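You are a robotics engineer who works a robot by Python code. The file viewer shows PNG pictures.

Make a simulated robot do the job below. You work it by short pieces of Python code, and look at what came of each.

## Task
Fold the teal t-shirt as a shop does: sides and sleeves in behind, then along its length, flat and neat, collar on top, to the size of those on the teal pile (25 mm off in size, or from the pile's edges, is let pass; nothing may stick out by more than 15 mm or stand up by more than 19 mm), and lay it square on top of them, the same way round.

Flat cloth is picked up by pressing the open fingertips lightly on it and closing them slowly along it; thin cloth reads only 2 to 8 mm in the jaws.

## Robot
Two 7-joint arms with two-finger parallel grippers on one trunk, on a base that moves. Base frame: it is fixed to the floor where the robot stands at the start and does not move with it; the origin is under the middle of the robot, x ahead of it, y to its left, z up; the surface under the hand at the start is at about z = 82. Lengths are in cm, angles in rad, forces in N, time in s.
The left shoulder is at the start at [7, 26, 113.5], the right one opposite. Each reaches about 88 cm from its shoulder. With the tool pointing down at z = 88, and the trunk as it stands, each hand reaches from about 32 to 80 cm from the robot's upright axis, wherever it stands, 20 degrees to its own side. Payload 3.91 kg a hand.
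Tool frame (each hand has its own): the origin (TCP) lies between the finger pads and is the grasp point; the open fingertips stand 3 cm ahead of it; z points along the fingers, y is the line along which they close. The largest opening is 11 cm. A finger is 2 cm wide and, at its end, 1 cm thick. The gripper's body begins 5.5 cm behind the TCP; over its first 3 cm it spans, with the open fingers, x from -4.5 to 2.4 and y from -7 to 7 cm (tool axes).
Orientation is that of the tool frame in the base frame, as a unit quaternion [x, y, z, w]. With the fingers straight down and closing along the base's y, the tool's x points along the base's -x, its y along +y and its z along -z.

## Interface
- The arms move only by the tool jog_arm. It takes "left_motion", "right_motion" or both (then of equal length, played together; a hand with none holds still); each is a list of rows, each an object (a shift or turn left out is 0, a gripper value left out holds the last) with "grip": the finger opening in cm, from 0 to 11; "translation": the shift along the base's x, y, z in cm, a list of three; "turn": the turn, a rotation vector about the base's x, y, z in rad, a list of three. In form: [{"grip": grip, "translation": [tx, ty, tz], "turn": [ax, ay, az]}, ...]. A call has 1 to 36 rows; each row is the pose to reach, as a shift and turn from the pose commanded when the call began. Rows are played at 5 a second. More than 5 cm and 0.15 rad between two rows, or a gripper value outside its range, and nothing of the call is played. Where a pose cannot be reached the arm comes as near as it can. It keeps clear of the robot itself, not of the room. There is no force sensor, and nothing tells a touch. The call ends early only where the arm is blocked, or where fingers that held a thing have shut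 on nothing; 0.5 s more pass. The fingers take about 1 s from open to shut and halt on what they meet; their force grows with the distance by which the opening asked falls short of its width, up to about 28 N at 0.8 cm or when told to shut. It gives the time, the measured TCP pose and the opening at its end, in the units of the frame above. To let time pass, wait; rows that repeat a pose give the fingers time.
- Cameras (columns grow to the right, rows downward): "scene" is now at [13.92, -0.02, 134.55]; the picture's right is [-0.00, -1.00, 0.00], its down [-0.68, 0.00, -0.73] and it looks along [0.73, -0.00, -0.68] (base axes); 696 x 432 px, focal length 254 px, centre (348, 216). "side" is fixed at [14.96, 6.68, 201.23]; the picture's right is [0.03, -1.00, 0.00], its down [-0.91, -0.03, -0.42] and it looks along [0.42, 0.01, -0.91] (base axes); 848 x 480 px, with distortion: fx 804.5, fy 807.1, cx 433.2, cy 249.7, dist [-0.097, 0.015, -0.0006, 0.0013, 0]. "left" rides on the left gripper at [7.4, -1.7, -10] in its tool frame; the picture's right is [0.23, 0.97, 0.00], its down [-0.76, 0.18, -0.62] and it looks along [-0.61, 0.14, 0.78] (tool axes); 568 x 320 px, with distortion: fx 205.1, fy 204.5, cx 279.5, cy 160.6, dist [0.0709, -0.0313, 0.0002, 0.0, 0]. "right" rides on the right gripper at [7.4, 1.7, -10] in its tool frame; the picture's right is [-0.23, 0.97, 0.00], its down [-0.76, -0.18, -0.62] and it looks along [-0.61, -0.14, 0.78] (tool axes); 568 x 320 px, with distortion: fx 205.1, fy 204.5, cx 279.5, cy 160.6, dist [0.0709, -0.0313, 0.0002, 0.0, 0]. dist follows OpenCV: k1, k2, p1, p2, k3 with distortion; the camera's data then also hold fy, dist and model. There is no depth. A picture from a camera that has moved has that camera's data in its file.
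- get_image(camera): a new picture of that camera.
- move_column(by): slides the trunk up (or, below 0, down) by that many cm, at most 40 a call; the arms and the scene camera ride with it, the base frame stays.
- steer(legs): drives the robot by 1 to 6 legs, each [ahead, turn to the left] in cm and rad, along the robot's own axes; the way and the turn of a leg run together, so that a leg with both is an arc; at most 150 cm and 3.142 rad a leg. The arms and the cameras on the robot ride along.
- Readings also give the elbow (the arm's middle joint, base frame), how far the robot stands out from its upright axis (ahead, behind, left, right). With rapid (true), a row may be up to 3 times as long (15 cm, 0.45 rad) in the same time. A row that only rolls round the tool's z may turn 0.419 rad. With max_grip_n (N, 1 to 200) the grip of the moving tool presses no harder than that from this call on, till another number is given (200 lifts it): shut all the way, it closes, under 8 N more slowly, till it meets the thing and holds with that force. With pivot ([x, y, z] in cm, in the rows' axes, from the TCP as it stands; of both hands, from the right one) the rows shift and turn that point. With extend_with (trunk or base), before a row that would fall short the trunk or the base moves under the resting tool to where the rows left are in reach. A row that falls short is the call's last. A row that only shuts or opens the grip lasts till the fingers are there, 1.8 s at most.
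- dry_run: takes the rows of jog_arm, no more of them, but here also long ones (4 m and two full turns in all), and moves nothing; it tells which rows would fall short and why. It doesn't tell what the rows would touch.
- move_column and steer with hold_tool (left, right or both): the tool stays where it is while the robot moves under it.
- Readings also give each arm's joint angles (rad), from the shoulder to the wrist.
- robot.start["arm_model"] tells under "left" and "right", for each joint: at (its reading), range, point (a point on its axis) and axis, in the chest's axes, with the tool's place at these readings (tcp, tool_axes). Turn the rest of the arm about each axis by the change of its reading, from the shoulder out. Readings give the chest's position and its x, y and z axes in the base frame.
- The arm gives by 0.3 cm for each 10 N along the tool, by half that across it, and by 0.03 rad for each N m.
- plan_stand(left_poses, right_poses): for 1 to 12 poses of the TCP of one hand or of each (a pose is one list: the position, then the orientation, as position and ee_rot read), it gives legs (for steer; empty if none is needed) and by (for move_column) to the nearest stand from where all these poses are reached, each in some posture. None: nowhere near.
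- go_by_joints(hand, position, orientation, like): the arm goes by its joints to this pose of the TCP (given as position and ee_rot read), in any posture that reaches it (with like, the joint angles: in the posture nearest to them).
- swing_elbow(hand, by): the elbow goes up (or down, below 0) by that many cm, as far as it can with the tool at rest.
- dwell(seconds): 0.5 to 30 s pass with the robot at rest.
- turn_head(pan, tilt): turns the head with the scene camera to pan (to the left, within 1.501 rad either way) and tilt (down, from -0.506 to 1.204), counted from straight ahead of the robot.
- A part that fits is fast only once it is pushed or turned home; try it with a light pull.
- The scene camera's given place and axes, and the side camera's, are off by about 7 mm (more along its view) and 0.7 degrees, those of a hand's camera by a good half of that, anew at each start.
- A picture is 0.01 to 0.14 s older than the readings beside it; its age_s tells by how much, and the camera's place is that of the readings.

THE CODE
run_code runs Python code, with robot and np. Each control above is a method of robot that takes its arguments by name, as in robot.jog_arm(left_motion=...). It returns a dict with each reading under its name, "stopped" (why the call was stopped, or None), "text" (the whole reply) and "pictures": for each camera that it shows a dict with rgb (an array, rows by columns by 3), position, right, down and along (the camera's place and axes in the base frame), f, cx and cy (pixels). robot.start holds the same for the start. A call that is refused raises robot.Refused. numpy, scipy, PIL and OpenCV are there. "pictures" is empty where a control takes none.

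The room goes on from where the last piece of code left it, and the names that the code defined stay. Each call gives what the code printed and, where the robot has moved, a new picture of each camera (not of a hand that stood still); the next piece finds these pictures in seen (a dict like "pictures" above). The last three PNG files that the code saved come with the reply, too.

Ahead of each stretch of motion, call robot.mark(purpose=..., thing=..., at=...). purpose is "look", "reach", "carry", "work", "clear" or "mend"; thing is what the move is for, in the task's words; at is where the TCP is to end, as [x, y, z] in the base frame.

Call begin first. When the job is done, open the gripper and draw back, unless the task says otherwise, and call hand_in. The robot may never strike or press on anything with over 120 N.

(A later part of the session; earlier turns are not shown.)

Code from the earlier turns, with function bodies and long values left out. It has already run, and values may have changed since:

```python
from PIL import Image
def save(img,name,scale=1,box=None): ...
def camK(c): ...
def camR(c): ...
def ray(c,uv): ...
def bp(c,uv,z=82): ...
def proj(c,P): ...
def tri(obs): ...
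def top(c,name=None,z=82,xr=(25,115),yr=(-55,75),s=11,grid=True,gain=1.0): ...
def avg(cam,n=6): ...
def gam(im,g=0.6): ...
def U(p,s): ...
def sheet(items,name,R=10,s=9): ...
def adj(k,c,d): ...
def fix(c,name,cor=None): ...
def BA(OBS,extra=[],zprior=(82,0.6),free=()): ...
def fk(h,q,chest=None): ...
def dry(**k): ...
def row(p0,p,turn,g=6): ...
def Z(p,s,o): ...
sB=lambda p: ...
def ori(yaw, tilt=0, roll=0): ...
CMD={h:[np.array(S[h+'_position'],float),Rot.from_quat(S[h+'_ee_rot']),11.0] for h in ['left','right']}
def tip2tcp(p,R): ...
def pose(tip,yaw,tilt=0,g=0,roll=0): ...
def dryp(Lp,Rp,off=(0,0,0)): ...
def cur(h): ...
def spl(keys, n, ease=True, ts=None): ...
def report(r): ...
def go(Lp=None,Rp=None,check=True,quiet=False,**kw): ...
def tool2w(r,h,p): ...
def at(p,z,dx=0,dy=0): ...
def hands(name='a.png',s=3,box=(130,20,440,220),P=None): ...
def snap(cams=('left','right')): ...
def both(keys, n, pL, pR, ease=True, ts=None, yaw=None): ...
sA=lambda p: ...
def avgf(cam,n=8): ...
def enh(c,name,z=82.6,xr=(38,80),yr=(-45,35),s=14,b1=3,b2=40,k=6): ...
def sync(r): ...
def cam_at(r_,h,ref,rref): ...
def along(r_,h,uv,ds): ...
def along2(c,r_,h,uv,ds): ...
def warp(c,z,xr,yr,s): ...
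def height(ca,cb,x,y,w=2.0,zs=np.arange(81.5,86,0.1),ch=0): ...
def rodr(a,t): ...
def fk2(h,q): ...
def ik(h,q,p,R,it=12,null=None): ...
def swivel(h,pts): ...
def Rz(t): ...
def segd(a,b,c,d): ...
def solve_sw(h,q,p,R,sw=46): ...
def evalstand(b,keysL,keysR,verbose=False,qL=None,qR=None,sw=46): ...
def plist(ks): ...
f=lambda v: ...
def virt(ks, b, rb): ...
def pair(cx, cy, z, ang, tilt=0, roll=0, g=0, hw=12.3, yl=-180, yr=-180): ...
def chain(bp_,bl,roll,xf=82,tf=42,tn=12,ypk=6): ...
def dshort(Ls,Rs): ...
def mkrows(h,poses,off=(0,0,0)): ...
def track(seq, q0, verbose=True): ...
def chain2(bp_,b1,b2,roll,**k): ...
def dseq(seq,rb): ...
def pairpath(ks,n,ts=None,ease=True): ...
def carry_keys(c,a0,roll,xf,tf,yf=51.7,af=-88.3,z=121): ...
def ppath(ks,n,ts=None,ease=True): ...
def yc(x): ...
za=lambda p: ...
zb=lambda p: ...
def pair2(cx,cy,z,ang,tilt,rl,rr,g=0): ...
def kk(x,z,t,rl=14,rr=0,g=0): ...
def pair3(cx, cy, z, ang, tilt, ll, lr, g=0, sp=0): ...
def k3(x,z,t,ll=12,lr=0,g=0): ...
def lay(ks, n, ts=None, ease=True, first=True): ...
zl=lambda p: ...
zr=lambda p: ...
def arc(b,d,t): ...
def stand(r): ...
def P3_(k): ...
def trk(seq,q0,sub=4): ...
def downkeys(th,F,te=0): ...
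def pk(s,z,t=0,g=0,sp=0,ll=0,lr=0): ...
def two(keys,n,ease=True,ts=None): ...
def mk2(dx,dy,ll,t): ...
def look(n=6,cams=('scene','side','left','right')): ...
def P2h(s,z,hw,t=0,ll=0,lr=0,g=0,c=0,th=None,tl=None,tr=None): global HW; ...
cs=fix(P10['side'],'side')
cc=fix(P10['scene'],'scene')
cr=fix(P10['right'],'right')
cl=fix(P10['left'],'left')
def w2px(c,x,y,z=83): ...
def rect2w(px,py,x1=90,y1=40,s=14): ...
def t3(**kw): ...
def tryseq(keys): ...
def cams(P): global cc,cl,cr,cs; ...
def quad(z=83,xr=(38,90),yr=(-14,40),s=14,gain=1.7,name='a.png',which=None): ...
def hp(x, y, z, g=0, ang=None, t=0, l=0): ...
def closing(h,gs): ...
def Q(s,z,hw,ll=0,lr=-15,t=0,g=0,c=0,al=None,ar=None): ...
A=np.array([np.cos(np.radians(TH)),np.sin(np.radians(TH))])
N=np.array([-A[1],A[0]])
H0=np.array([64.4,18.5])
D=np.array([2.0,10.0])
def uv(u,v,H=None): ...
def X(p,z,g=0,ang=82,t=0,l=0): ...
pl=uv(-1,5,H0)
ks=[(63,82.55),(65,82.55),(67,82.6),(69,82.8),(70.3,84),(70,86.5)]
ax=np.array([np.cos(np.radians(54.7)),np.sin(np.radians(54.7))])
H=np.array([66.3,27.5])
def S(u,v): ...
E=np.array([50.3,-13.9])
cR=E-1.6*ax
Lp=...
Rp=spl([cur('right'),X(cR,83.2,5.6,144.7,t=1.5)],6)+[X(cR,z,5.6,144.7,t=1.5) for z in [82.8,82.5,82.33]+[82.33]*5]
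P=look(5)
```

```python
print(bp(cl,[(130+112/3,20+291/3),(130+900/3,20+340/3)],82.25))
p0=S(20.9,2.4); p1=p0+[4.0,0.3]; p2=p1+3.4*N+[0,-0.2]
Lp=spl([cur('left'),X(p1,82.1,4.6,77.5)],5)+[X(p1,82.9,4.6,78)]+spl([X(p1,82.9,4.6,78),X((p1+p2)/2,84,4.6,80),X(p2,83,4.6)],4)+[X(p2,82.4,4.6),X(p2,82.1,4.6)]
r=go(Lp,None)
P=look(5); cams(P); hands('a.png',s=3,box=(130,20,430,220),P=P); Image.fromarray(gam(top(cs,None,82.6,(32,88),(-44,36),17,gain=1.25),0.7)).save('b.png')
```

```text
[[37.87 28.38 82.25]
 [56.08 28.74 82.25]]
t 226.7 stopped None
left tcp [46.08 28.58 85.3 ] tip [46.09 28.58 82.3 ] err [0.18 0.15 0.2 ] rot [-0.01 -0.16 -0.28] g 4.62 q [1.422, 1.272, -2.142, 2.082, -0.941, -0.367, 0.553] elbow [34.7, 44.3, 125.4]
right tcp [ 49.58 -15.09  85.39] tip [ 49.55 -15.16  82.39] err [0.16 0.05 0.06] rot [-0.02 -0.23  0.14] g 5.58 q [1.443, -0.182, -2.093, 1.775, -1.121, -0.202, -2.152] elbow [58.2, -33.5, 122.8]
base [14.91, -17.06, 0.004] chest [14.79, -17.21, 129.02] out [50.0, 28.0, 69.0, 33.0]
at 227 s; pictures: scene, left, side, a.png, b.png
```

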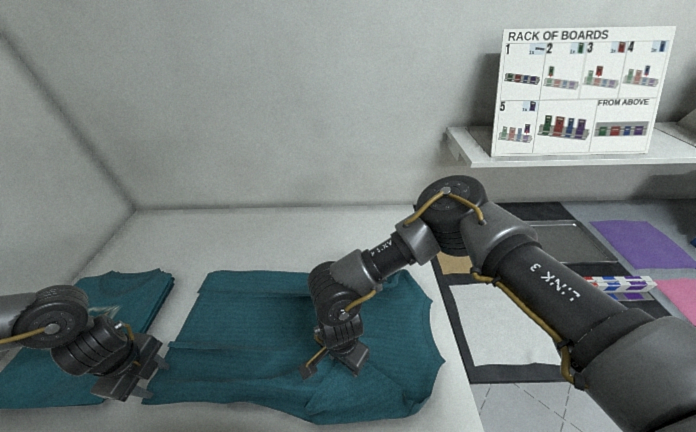

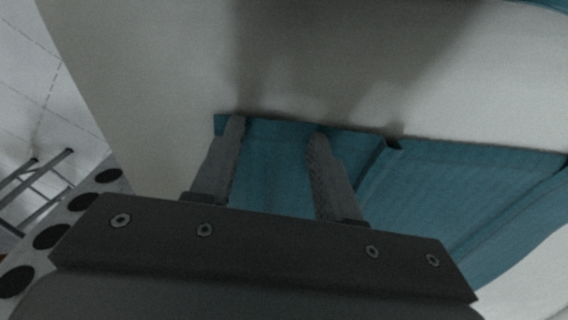

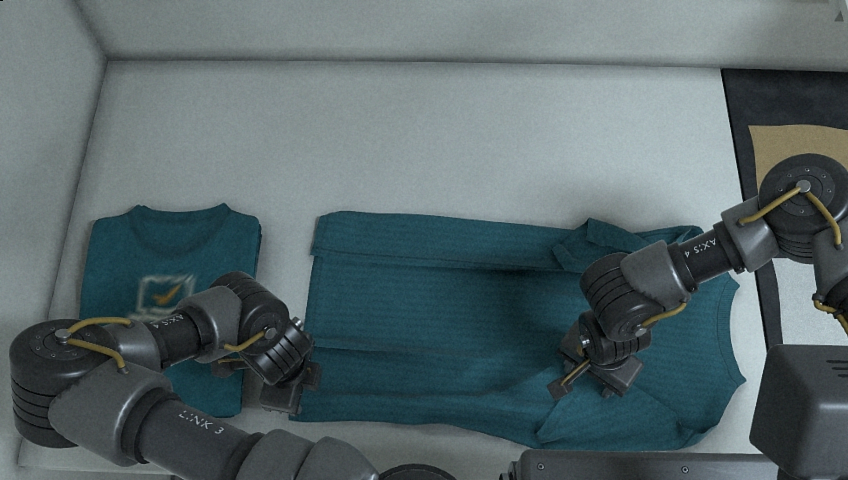

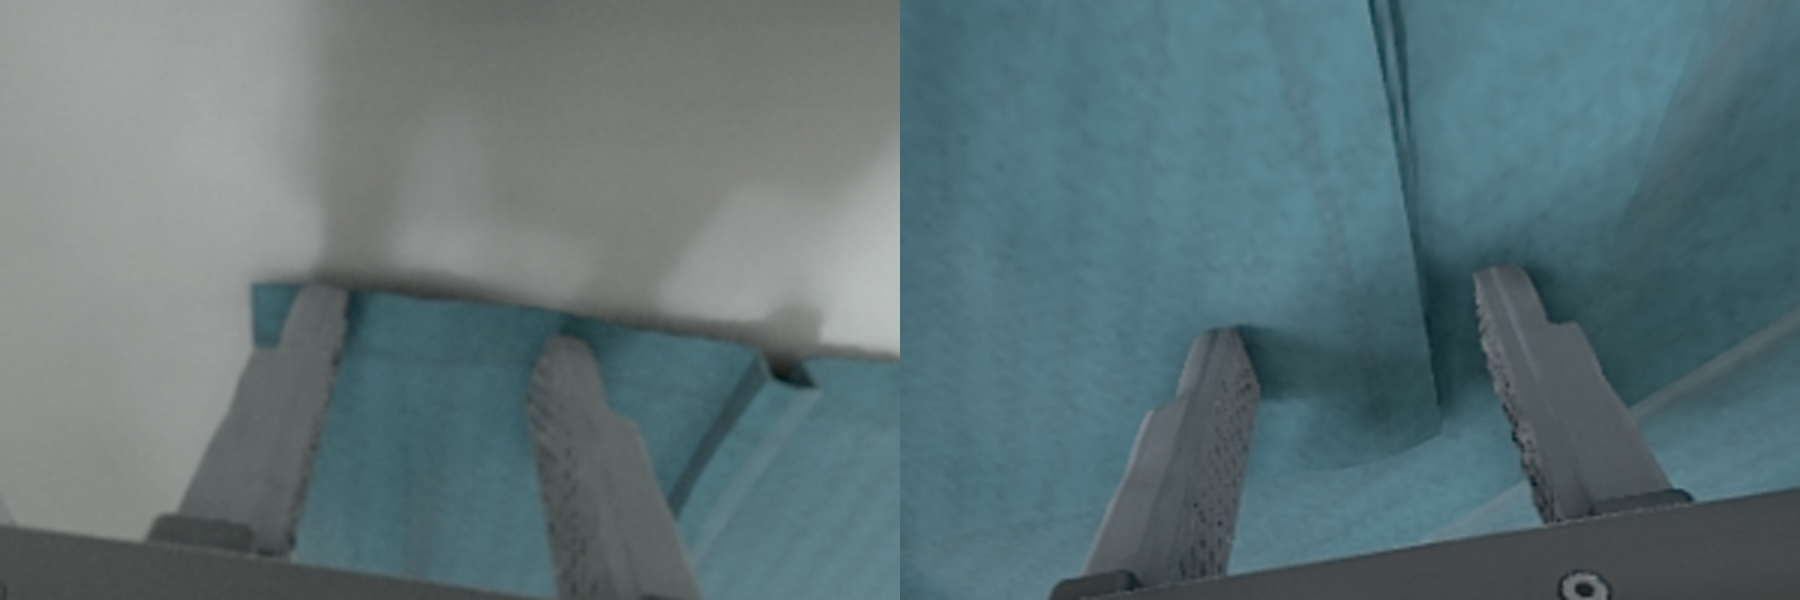

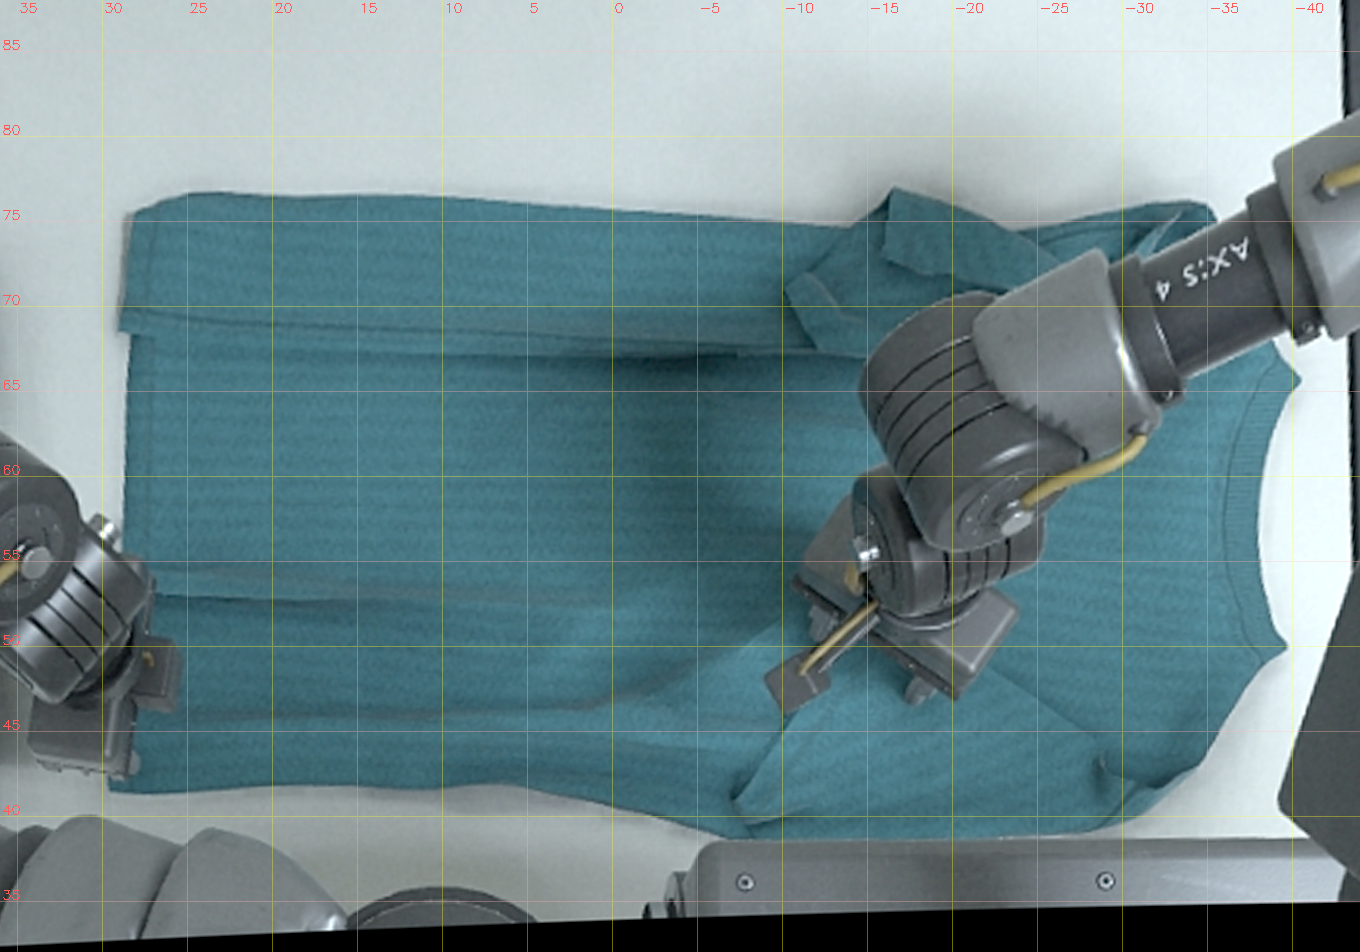

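```python
gl=np.linspace(4.6,1.5,11)[1:]; gr=np.linspace(5.6,1.5,11)[1:]
pL,RL,_=cur('left'); pR,RR,_=cur('right')
Lp=[(pL,RL,g) for g in gl]; Rp=[(pR-np.r_[ax,0]*(5.6-g)/2,RR,g) for g in gr]
Lp+=[(pL,RL,0)]*4; Rp+=[(Rp[-1][0]-np.r_[ax,0]*0.4,RR,0)]*4
r=go(Lp,Rp,check=False)
P=look(3,('left','right')); hands('a.png',s=3,box=(130,20,430,220),P=P)
```

```text
t 229.6 stopped None
left tcp [46.09 28.56 85.3 ] tip [46.08 28.56 82.3 ] err [0.19 0.13 0.2 ] rot [ 0.01  0.16 -0.28] g 0.61 q [1.422, 1.269, -2.14, 2.082, -0.946, -0.363, 0.557] elbow [34.8, 44.3, 125.3]
right tcp [ 48.16 -17.01  85.45] tip [ 48.14 -17.07  82.45] err [0.15 0.13 0.12] rot [ 0.17 -0.41  0.03] g 0.44 q [1.442, -0.147, -2.103, 1.869, -1.126, -0.255, -2.1] elbow [58.5, -34.8, 122.7]
base [14.91, -17.06, 0.004] chest [14.8, -17.19, 129.01] out [50.0, 28.0, 69.0, 32.0]
at 230 s; pictures: scene, right, left, side, a.png
```

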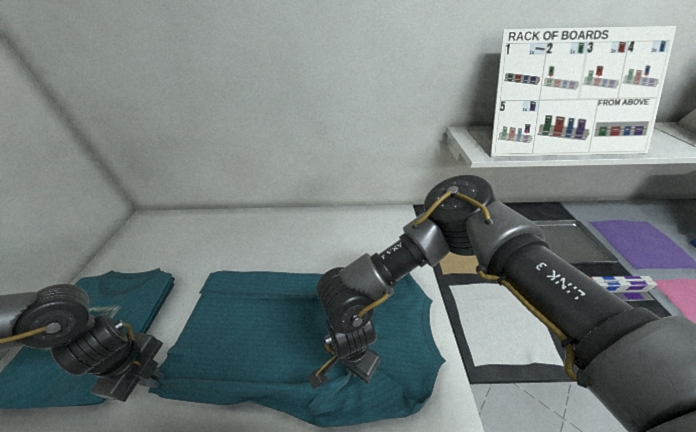

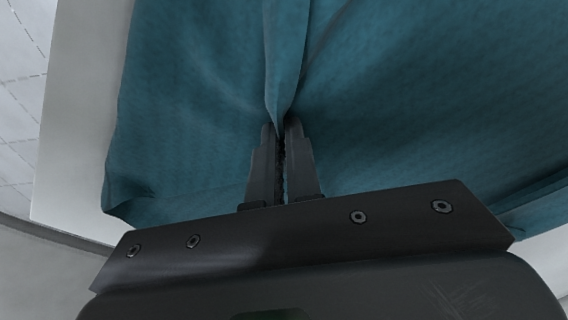

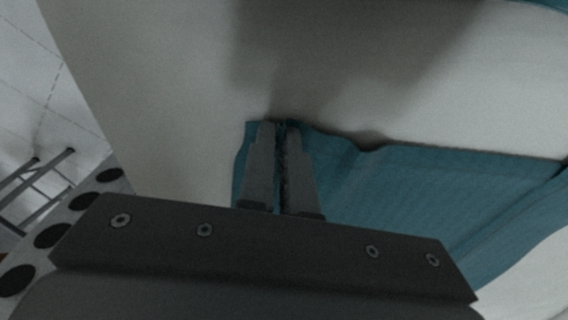

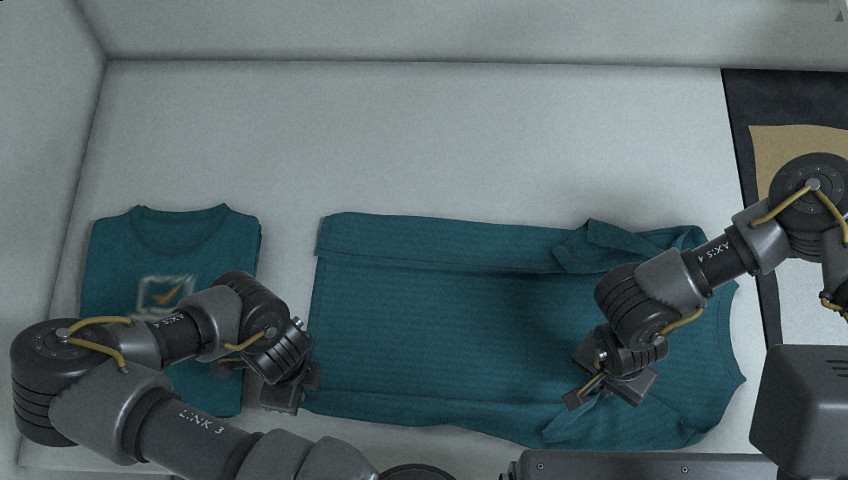

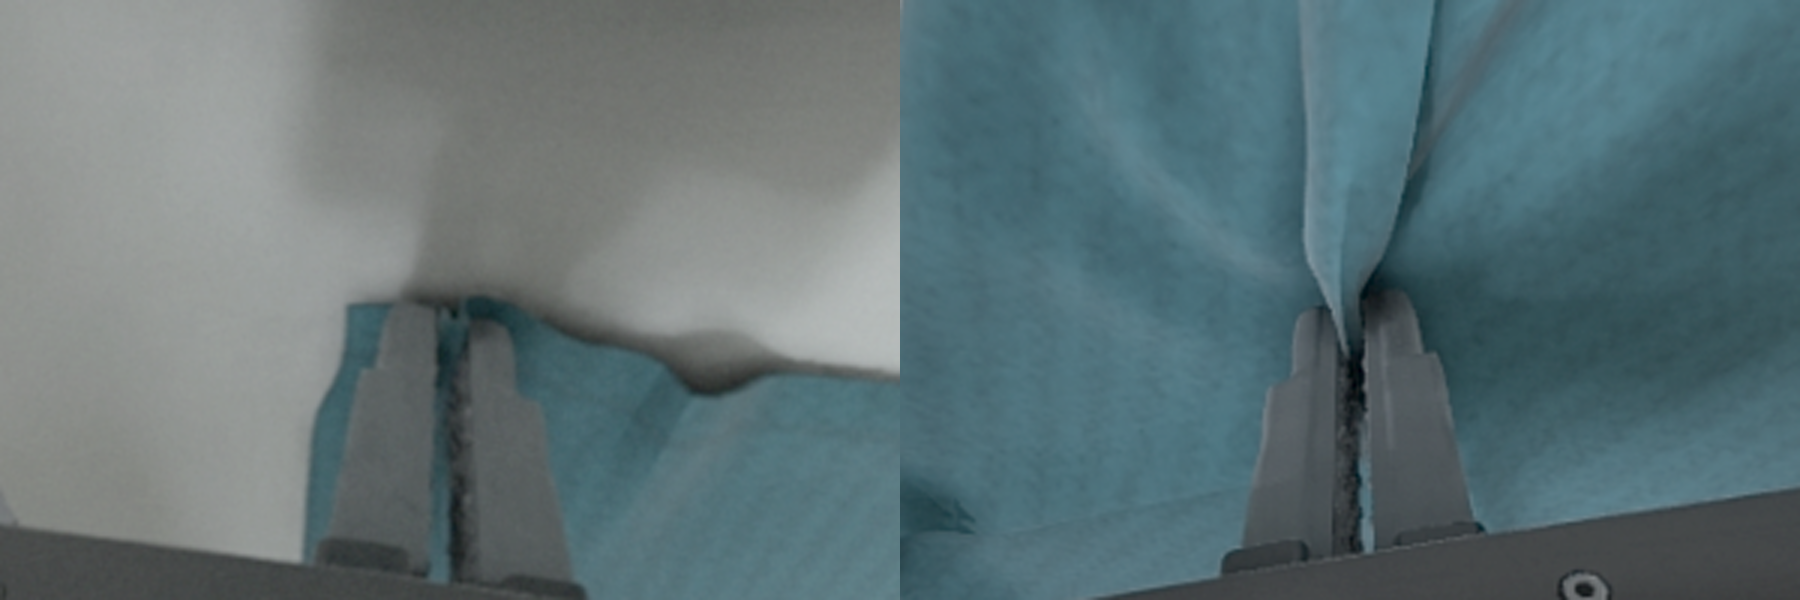

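```python
TH=86.5; A=np.array([np.cos(np.radians(TH)),np.sin(np.radians(TH))]); N=np.array([-A[1],A[0]]); H=np.array([61.9,28.4])
robot.mark(purpose='work',thing='teal t-shirt: fold the near side and sleeve onto the back',at=[63,-22.5,86.3])
Lk=[X(S(17.6,0.9),82.9,0,84),X(S(17.3,0.9),84.3,0,86),X(S(14.8,0.9),86.3,0,86.5),X(S(12.6,0.9),85.3,0,86.5),X(S(11.2,0.9),83.9,0,86.5)]
Rk=[X(S(14,48),88,0,138),X(S(16.5,50),95,0,128),X(S(13.5,50.8),99.3,0,121),X(S(5,50.8),92.3,0,119),X(S(-2.5,50.8),85,0,119)]
ts=[0,1,2,3,4.3,5.6]
r=go(spl([cur('left')]+Lk,24,True,ts),spl([cur('right')]+Rk,24,True,ts))
P=look(5); cams(P); hands('a.png',s=1.6,box=(0,0,568,320),P=P); Image.fromarray(gam(top(cs,None,82.6,(32,88),(-44,36),17,gain=1.25),0.7)).save('b.png'); Image.fromarray(gam(top(cc,None,82.6,(32,88),(-44,36),17,gain=1.25),0.7)).save('c.png')
```

```text
t 232.2 stopped stopped in row 11 (left hand): the held thing left the tool; the commanded pose is now the measured one
left tcp [45.49 28.66 88.09] tip [45.49 28.65 85.09] err [-5.18  0.47  1.19] rot [-0.25 -0.07 -0.47] g 0.0 q [1.48, 1.326, -2.107, 2.157, -1.038, -0.346, 0.665] elbow [33.0, 45.0, 126.4]
right tcp [ 43.15 -20.93  99.87] tip [ 43.16 -20.93  96.87] err [-18.14   1.53  11.87] rot [-0.02 -0.26  6.59] g 0.44 q [1.784, -0.117, -1.904, 2.381, -1.173, -0.106, -1.318] elbow [58.6, -35.6, 135.9]
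base [14.91, -17.06, 0.004] chest [14.89, -17.21, 129.06] out [52.0, 28.0, 70.0, 32.0]
t: 232.2
left_position: [45.49, 28.66, 88.09]
left_ee_rot: [0.731, 0.682, -0.001, 0.002]
left_grip_width: 0.0
left_joint angles: [1.48, 1.326, -2.107, 2.157, -1.038, -0.346, 0.665]
left_elbow: [33.0, 45.0, 126.4]
right_position: [43.15, -20.93, 99.87]
right_ee_rot: [0.457, 0.889, 0.001, 0.002]
right_grip_width: 0.44
right_joint angles: [1.784, -0.117, -1.904, 2.381, -1.173, -0.106, -1.318]
right_elbow: [58.6, -35.6, 135.9]
left joints allow a turn about the tool's z of: [3.665, -2.269]
right joints allow a turn about the tool's z of: [4.189, -1.571]
trunk travel left (down, up): [-80.1, 13.9]
robot x, y, heading: [14.91, -17.06, 0.004]
stands out: [52.0, 28.0, 70.0, 32.0]
chest position: [14.89, -17.21, 129.06]
chest axes: [[1.0, 0.0056, -0.0004], [-0.0056, 1.0, 0.0002], [0.0004, -0.0002, 1.0]]
head pan, tilt: [-0.003, 0.75]
stopped in row 11 (left hand): the held thing left the tool; the commanded pose is now the measured one
at 233 s; pictures: scene, right, left, side, a.png, b.png, c.png
```

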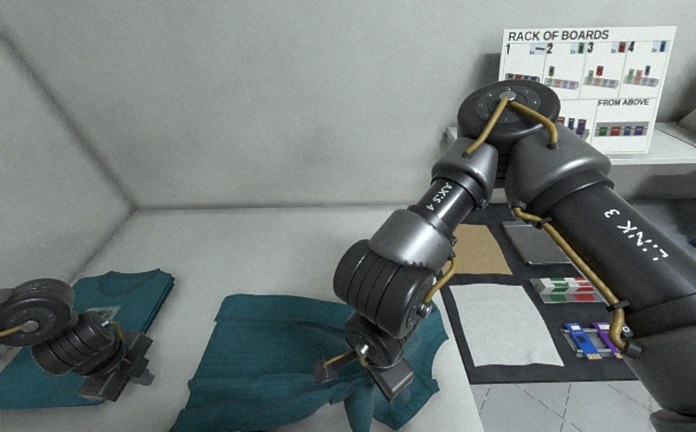

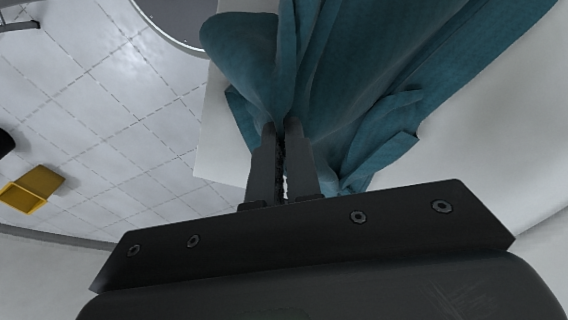

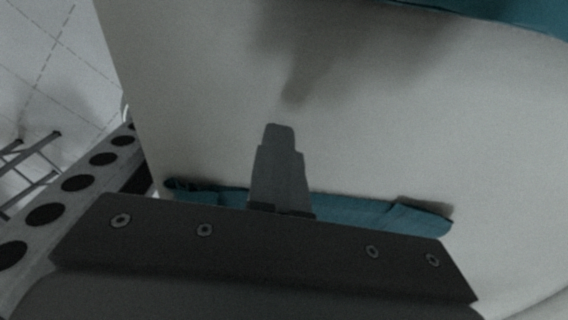

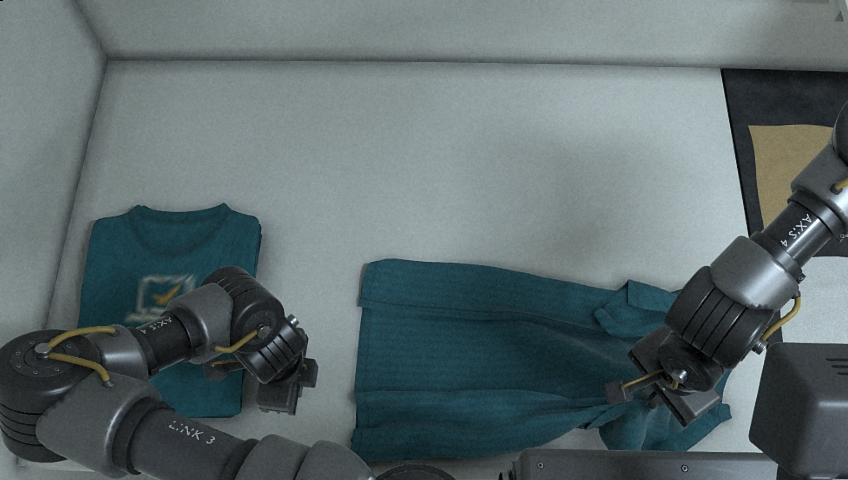

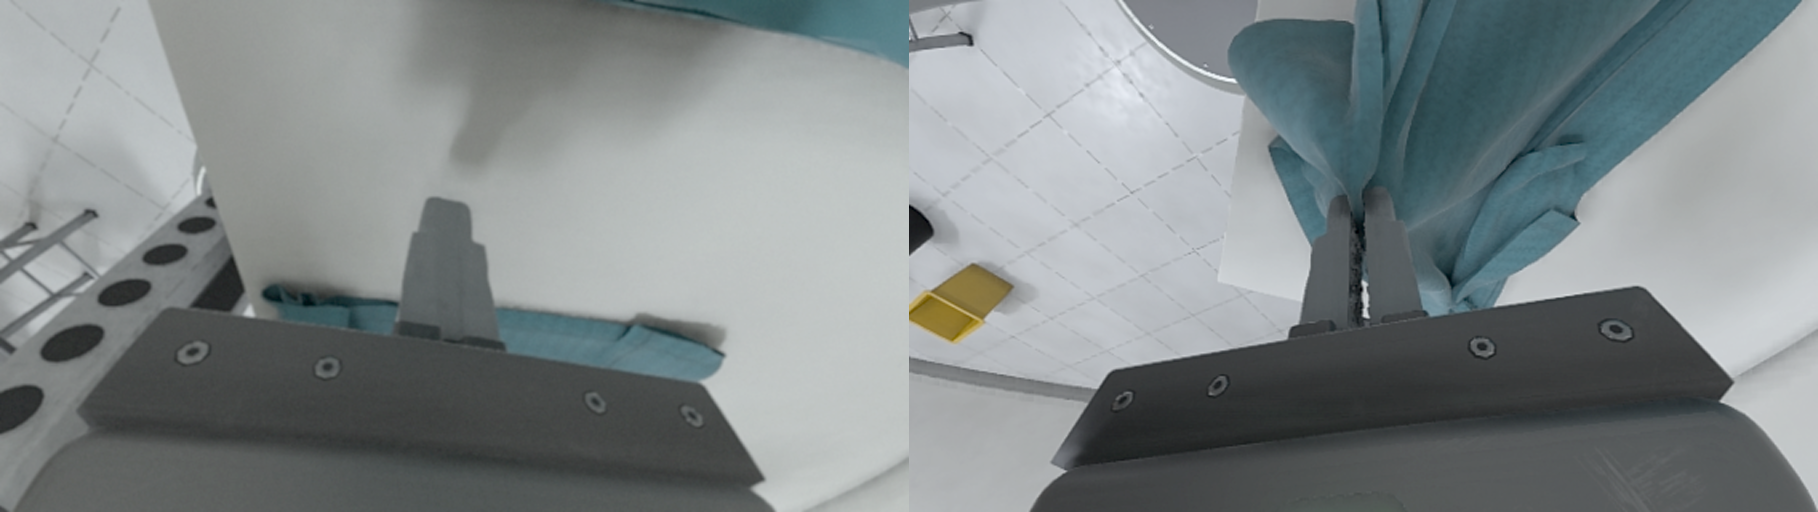

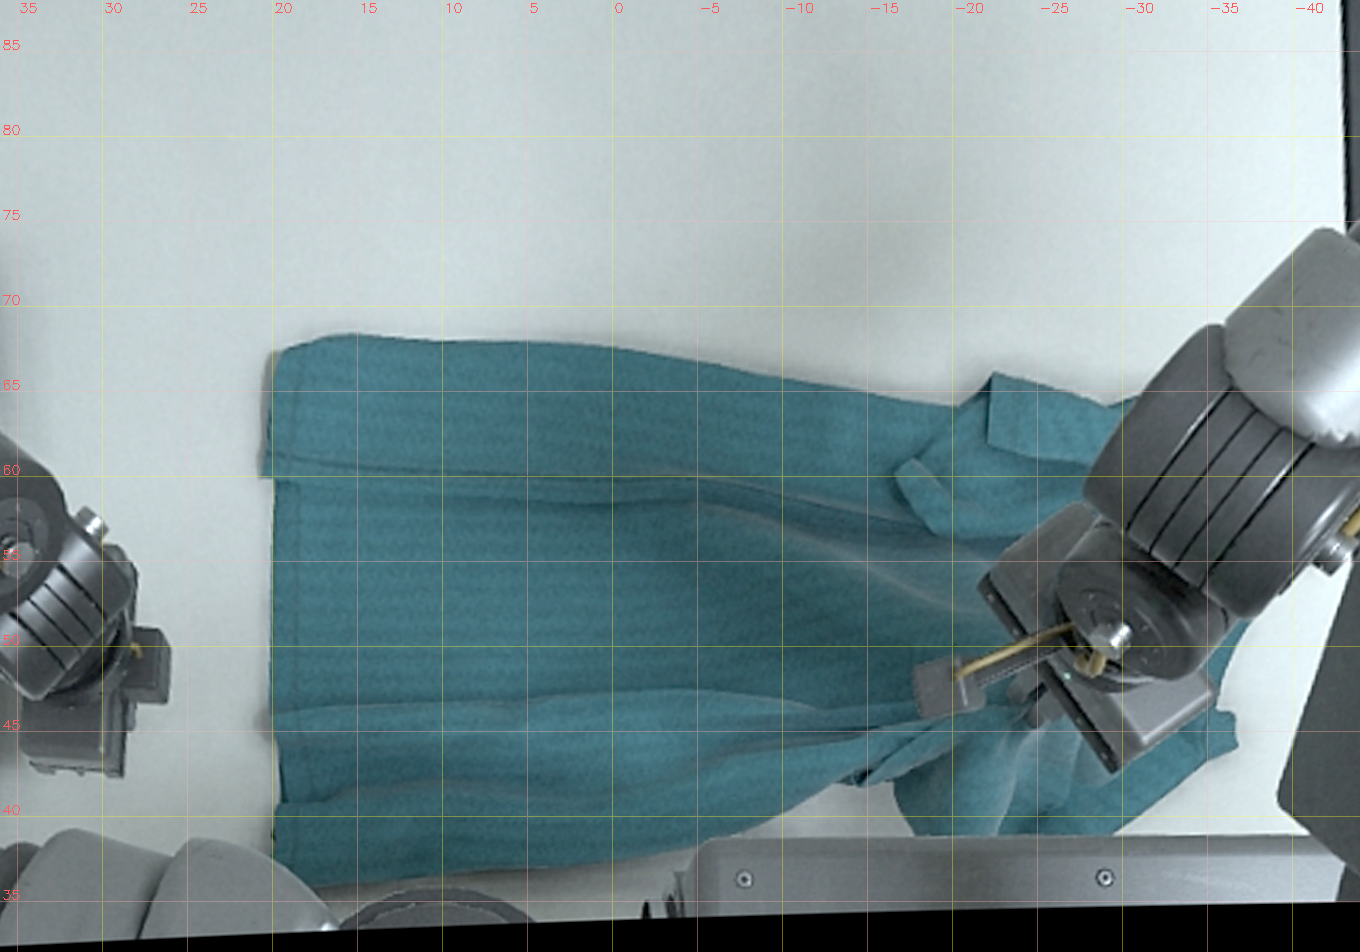

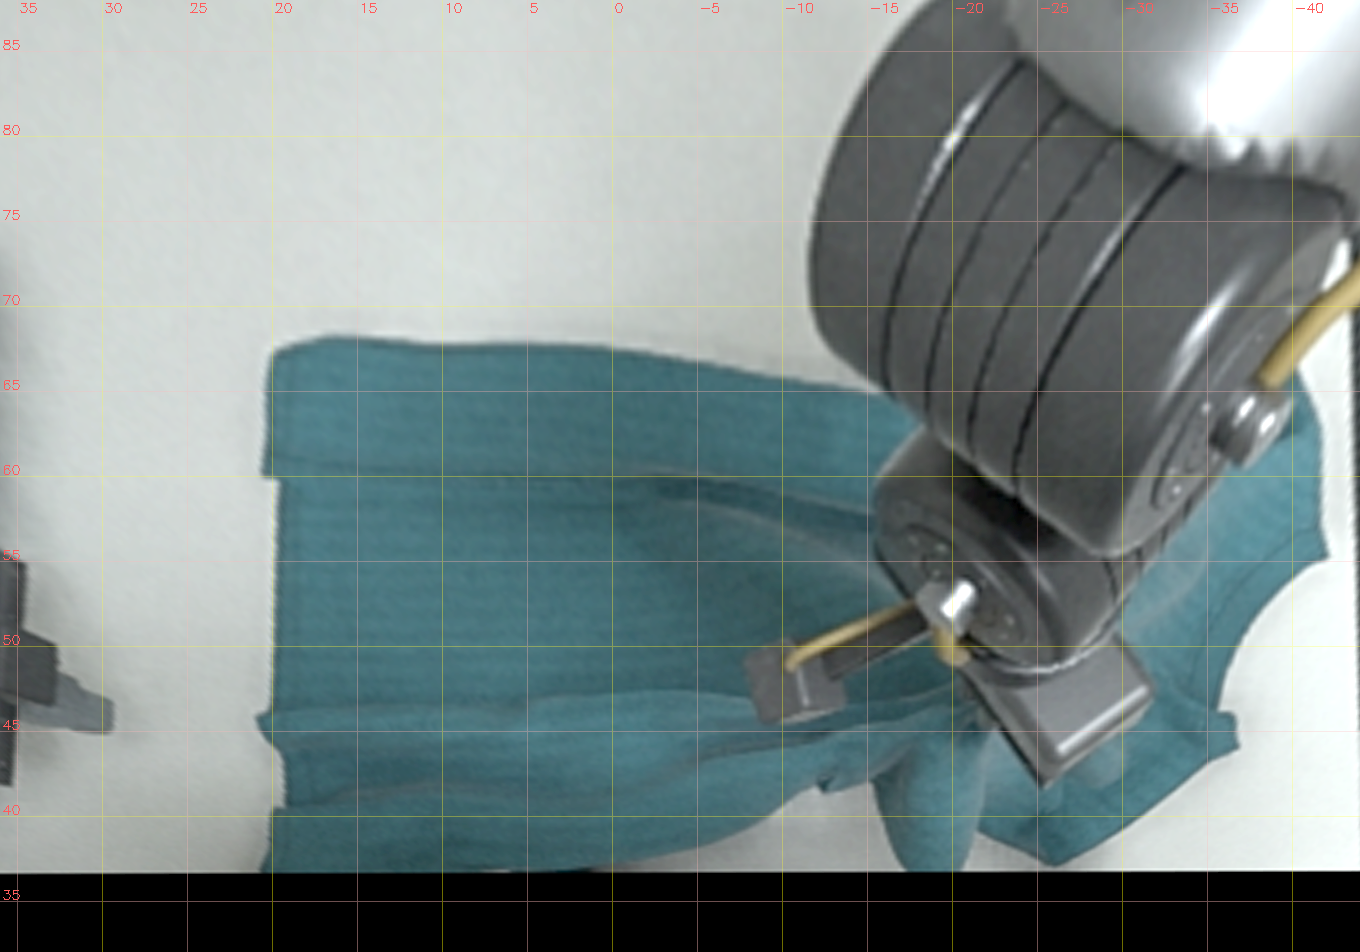

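```python
sync(r); CMD['left'][2]=0; CMD['right'][2]=0
robot.mark(purpose='mend',thing='teal t-shirt: lay it flat again',at=[78.5,-4,85.2])
q=np.array([62.3,-9])
Lp=spl([cur('left'),X((50,22),92,4,65),X((60,-2),91,10,10),X(q,86,10,-4),X(q,83.2,10,-4)],17)+[X(q,z,10,-4) for z in (82.6,82.25)]
Lq=spl([Lp[-1],X(q+[16.7,5],82.25,10,-4)],14)
pr0=np.array([43.16,-20.93])
ss=np.arange(1,15)/14; ss=0.35*ss+0.65*(0.5-0.5*np.cos(np.pi*ss))
Rq=[X(pr0+np.array([12,5])*s,96.87-(96.87-83.2)*s**1.15,0,125.6+(142-125.6)*s) for s in ss]
Rp=[cur('right')]*len(Lp)
print(dshort(Lp+Lq,Rp+Rq))
r=go(Lp+Lq,Rp+Rq)
P=look(5); cams(P); hands('a.png',s=1.6,box=(0,0,568,320),P=P); Image.fromarray(gam(top(cs,None,82.6,(32,88),(-44,36),17,gain=1.25),0.7)).save('b.png'); Image.fromarray(gam(top(cc,None,82.6,(32,88),(-44,36),17,gain=1.25),0.7)).save('c.png')
```

```text
every row is in reach
t 240.4 stopped None
left tcp [78.91 -4.   85.46] tip [78.9  -4.01 82.46] err [-0.09  0.    0.21] rot [-0.23  0.12  0.1 ] g 9.93 q [1.429, -0.033, -2.18, 0.705, -1.045, 0.349, -0.77] elbow [58.8, 5.3, 121.6]
right tcp [ 55.16 -15.87  86.16] tip [ 55.16 -15.88  83.16] err [ 0.    0.06 -0.04] rot [-0.15 -0.07 -0.17] g 0.44 q [1.513, -0.133, -2.122, 1.682, -1.04, -0.113, -2.241] elbow [59.0, -35.4, 125.0]
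base [14.91, -17.06, 0.004] chest [14.78, -17.21, 128.69] out [74.0, 28.0, 33.0, 32.0]
at 240 s; pictures: scene, right, left, side, a.png, b.png, c.png
```

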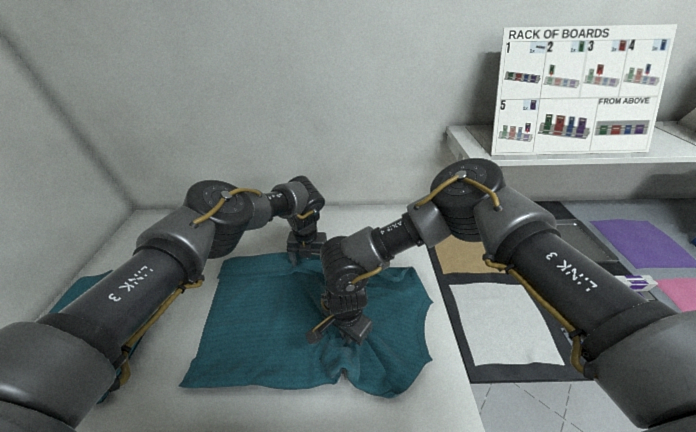

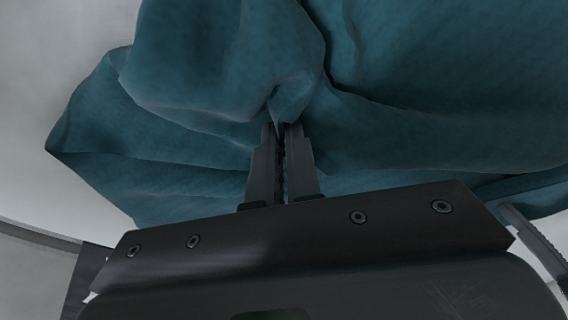

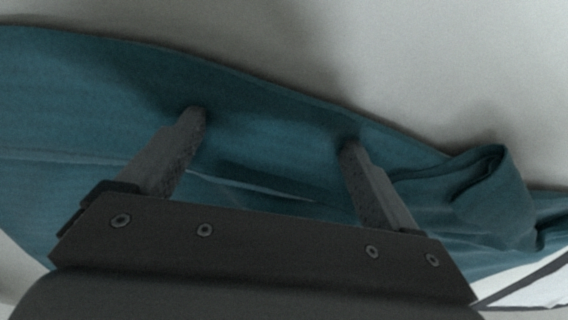

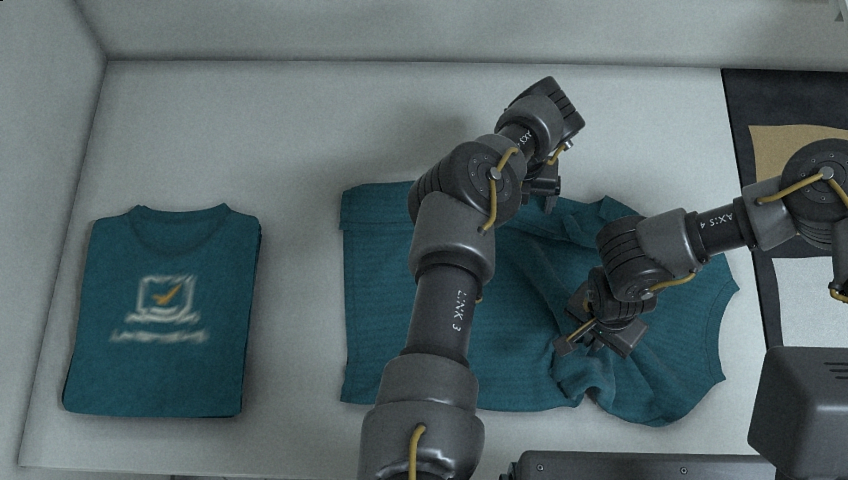

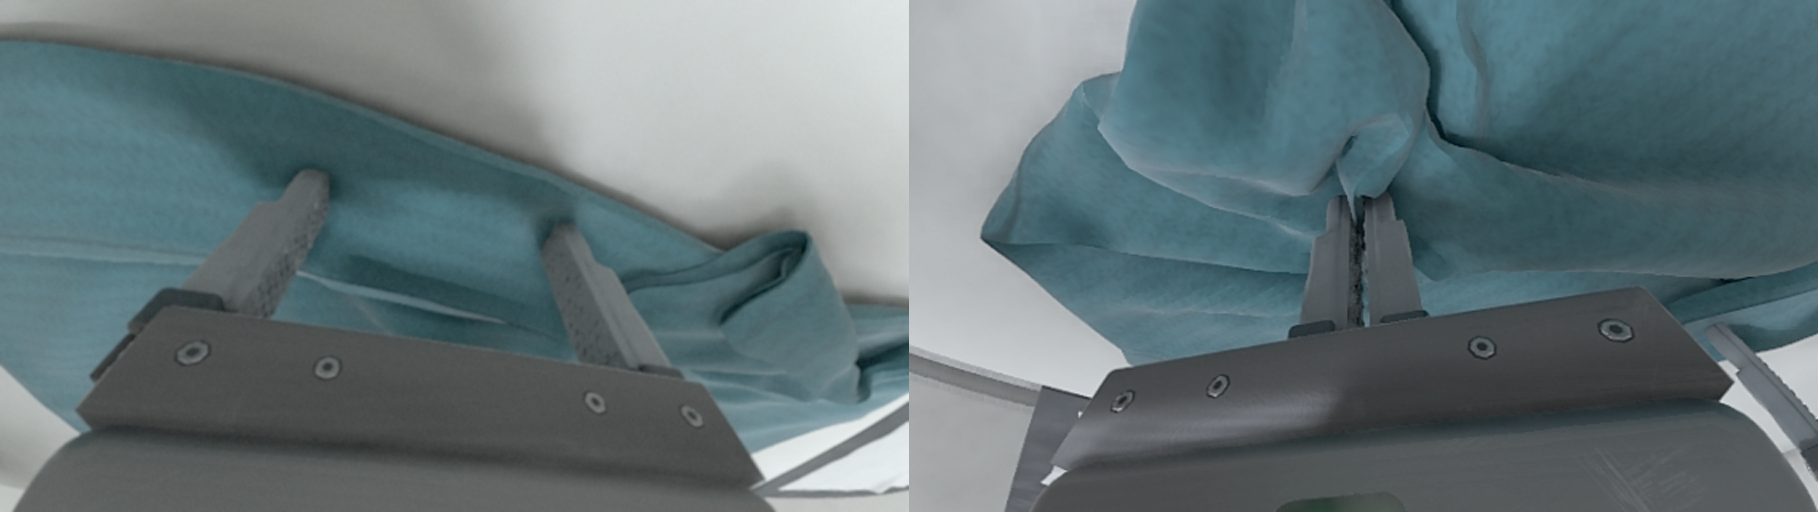

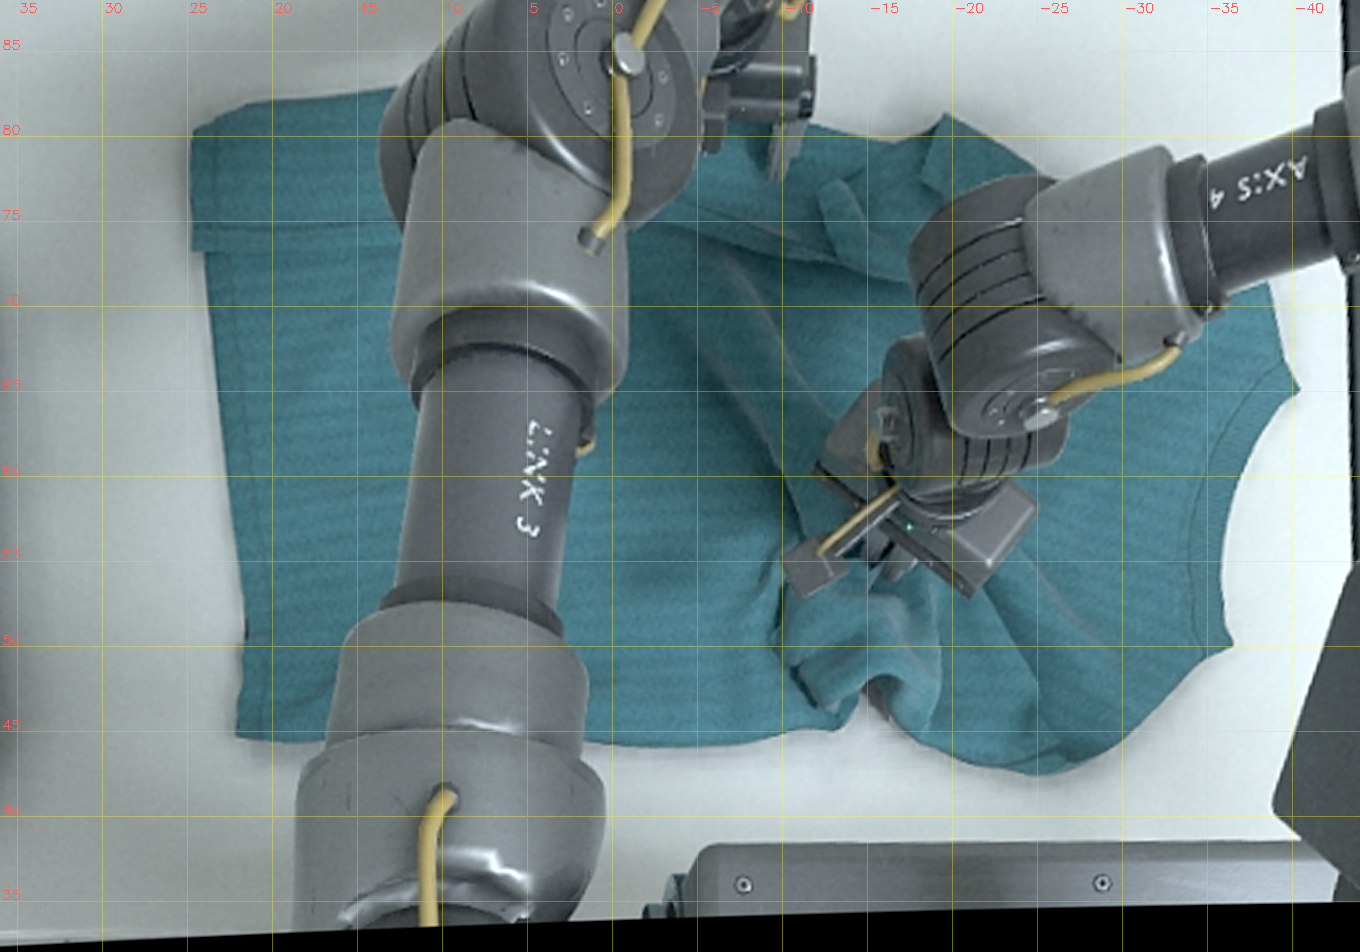

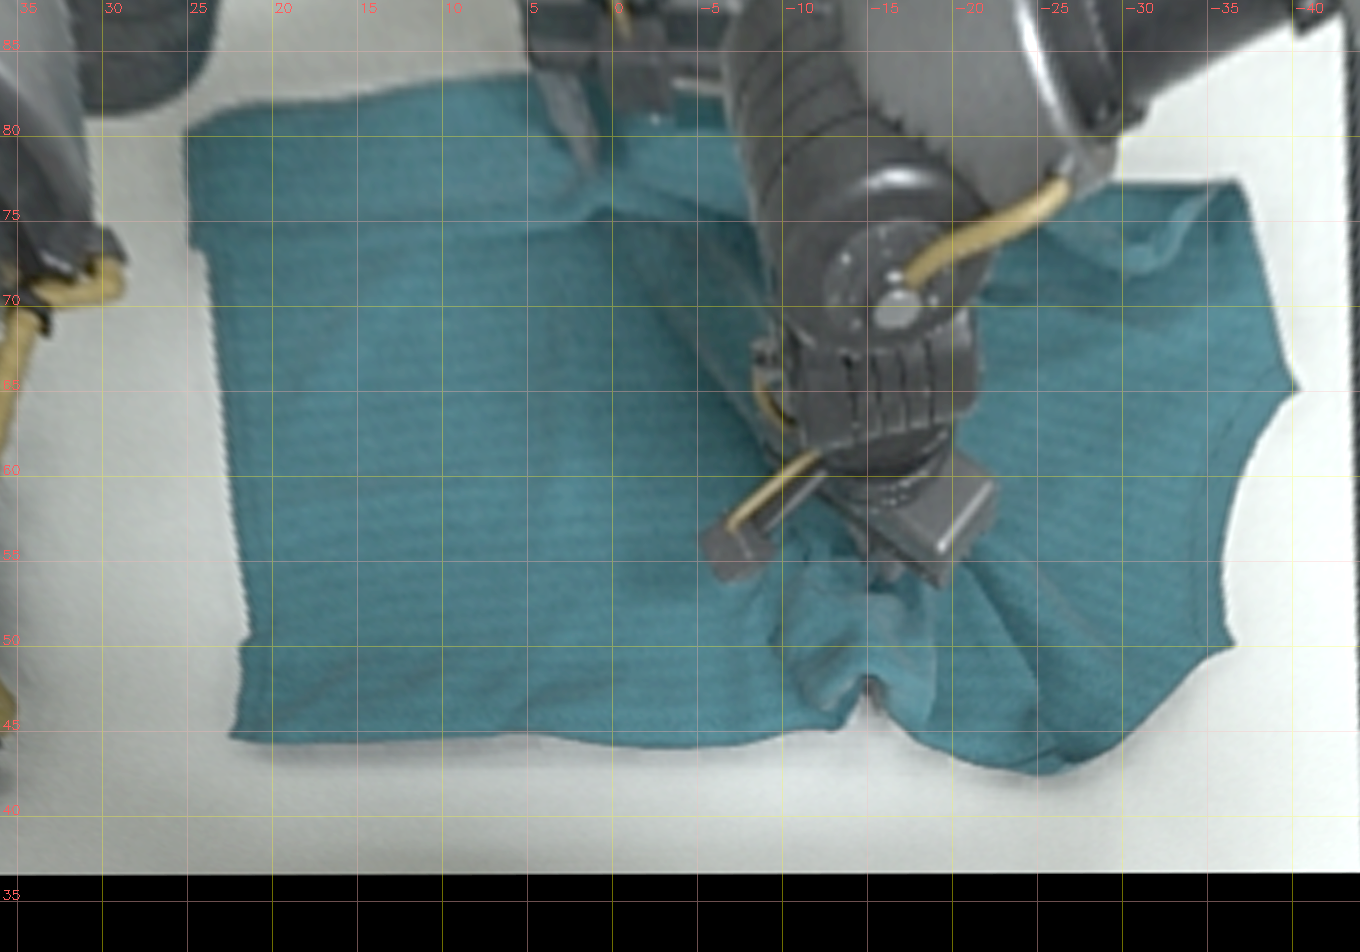

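```python
pR,RR,_=cur('right'); pL,RL,_=cur('left')
Rp=[(pR,RR,2.5)]; CMD['right'][2]=2.5
Rp+=spl([cur('right'),X((55.1,-16.2),87.5,3.5,138),X((53,-24),91,6,105),X((51.5,-29.5),87,7,78)],16)
Lp=[(pL,RL,10)]+spl([cur('left'),X((78,-3),87,10,0),X((62,12),91,9,60),X((52,19),87.5,8,94)],16)
r=go(Lp,Rp)
P=look(5); cams(P); hands('a.png',s=1.6,box=(0,0,568,320),P=P); Image.fromarray(gam(top(cs,None,82.6,(32,88),(-44,36),17,gain=1.25),0.7)).save('b.png'); Image.fromarray(gam(top(cc,None,82.6,(32,88),(-44,36),17,gain=1.25),0.7)).save('c.png')
```

```text
Traceback (most recent call last):
  File "code113", line 6, in <module>
    r=go(Lp,Rp)
  File "code8", line 31, in go
    r=robot.jog_arm(**k,**kw)
Refused: row 9 steps farther than a row can; nothing moved
at 240 s; pictures: scene, side
```

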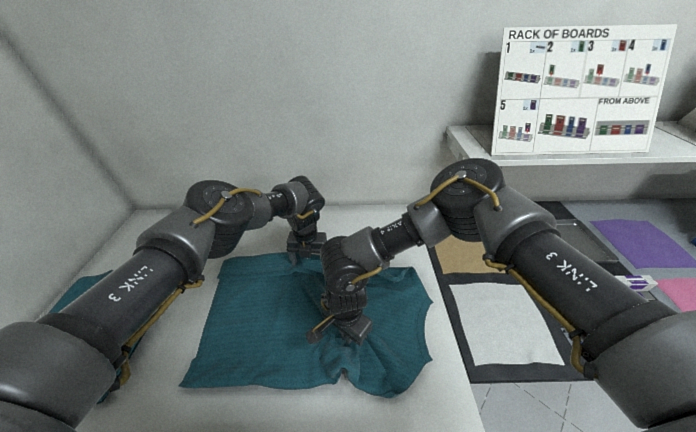

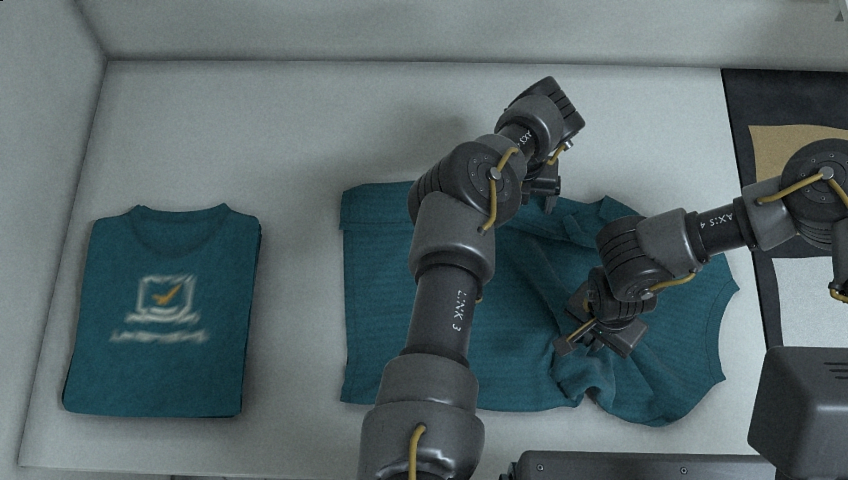

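```python
def maxstep(h,ps):
    a=[cur(h)]+list(ps); return max(np.linalg.norm(a[i+1][0]-a[i][0]) for i in range(len(ps))),max((a[i+1][1]*a[i][1].inv()).magnitude() for i in range(len(ps)))
def both(Lk,Rk,nmin=6,preL=[],preR=[],postL=[],postR=[],ease=True):
    for n in range(nmin,37):
        Lp=preL+spl([preL[-1] if preL else cur('left')]+Lk,n,ease)+postL if Lk else None
        Rp=preR+spl([preR[-1] if preR else cur('right')]+Rk,n,ease)+postR if Rk else None
        if all(p is None or (maxstep(h,p)[0]<4.8 and maxstep(h,p)[1]<0.145) for h,p in (('left',Lp),('right',Rp))): return Lp,Rp
    raise RuntimeError('too long')
def rect(c,name,z=82.6,xr=(32,88),yr=(-44,36),s=17): Image.fromarray(gam(top(c,None,z,xr,yr,s,gain=1.25),0.7)).save(name)
Lp,Rp=both([X((78,-3),87,10,0),X((62,12),91,9,55),X((52,19),87.5,8,94)],[X((55.1,-16.2),87.5,3.5,138),X((53,-24),91,6,105),X((51.5,-29.5),87,7,78)],14,[(pL,RL,10)],[(pR,RR,2.5)])
r=go(Lp,Rp)
P=look(5); cams(P); hands('a.png',s=1.6,box=(0,0,568,320),P=P); rect(cs,'b.png'); rect(cc,'c.png')
```

```text
t 250.2 stopped None
left tcp [52.01 19.02 90.39] tip [52.02 19.02 87.39] err [ 0.01  0.02 -0.11] rot [ 0.01 -0.16 -0.11] g 8.02 q [1.473, 1.002, -1.957, 2.173, -1.204, -0.307, 1.189] elbow [44.1, 39.3, 125.7]
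right tcp [ 51.49 -29.46  89.89] tip [ 51.49 -29.45  86.89] err [-0.01  0.04 -0.11] rot [0.25 0.06 0.3 ] g 7.04 q [1.536, 0.243, -2.068, 2.143, -1.147, -0.295, -1.087] elbow [59.3, -49.4, 126.3]
base [14.91, -17.06, 0.004] chest [14.86, -17.17, 129.03] out [51.0, 28.0, 64.0, 40.0]
at 250 s; pictures: scene, right, left, side, a.png, b.png, c.png
```

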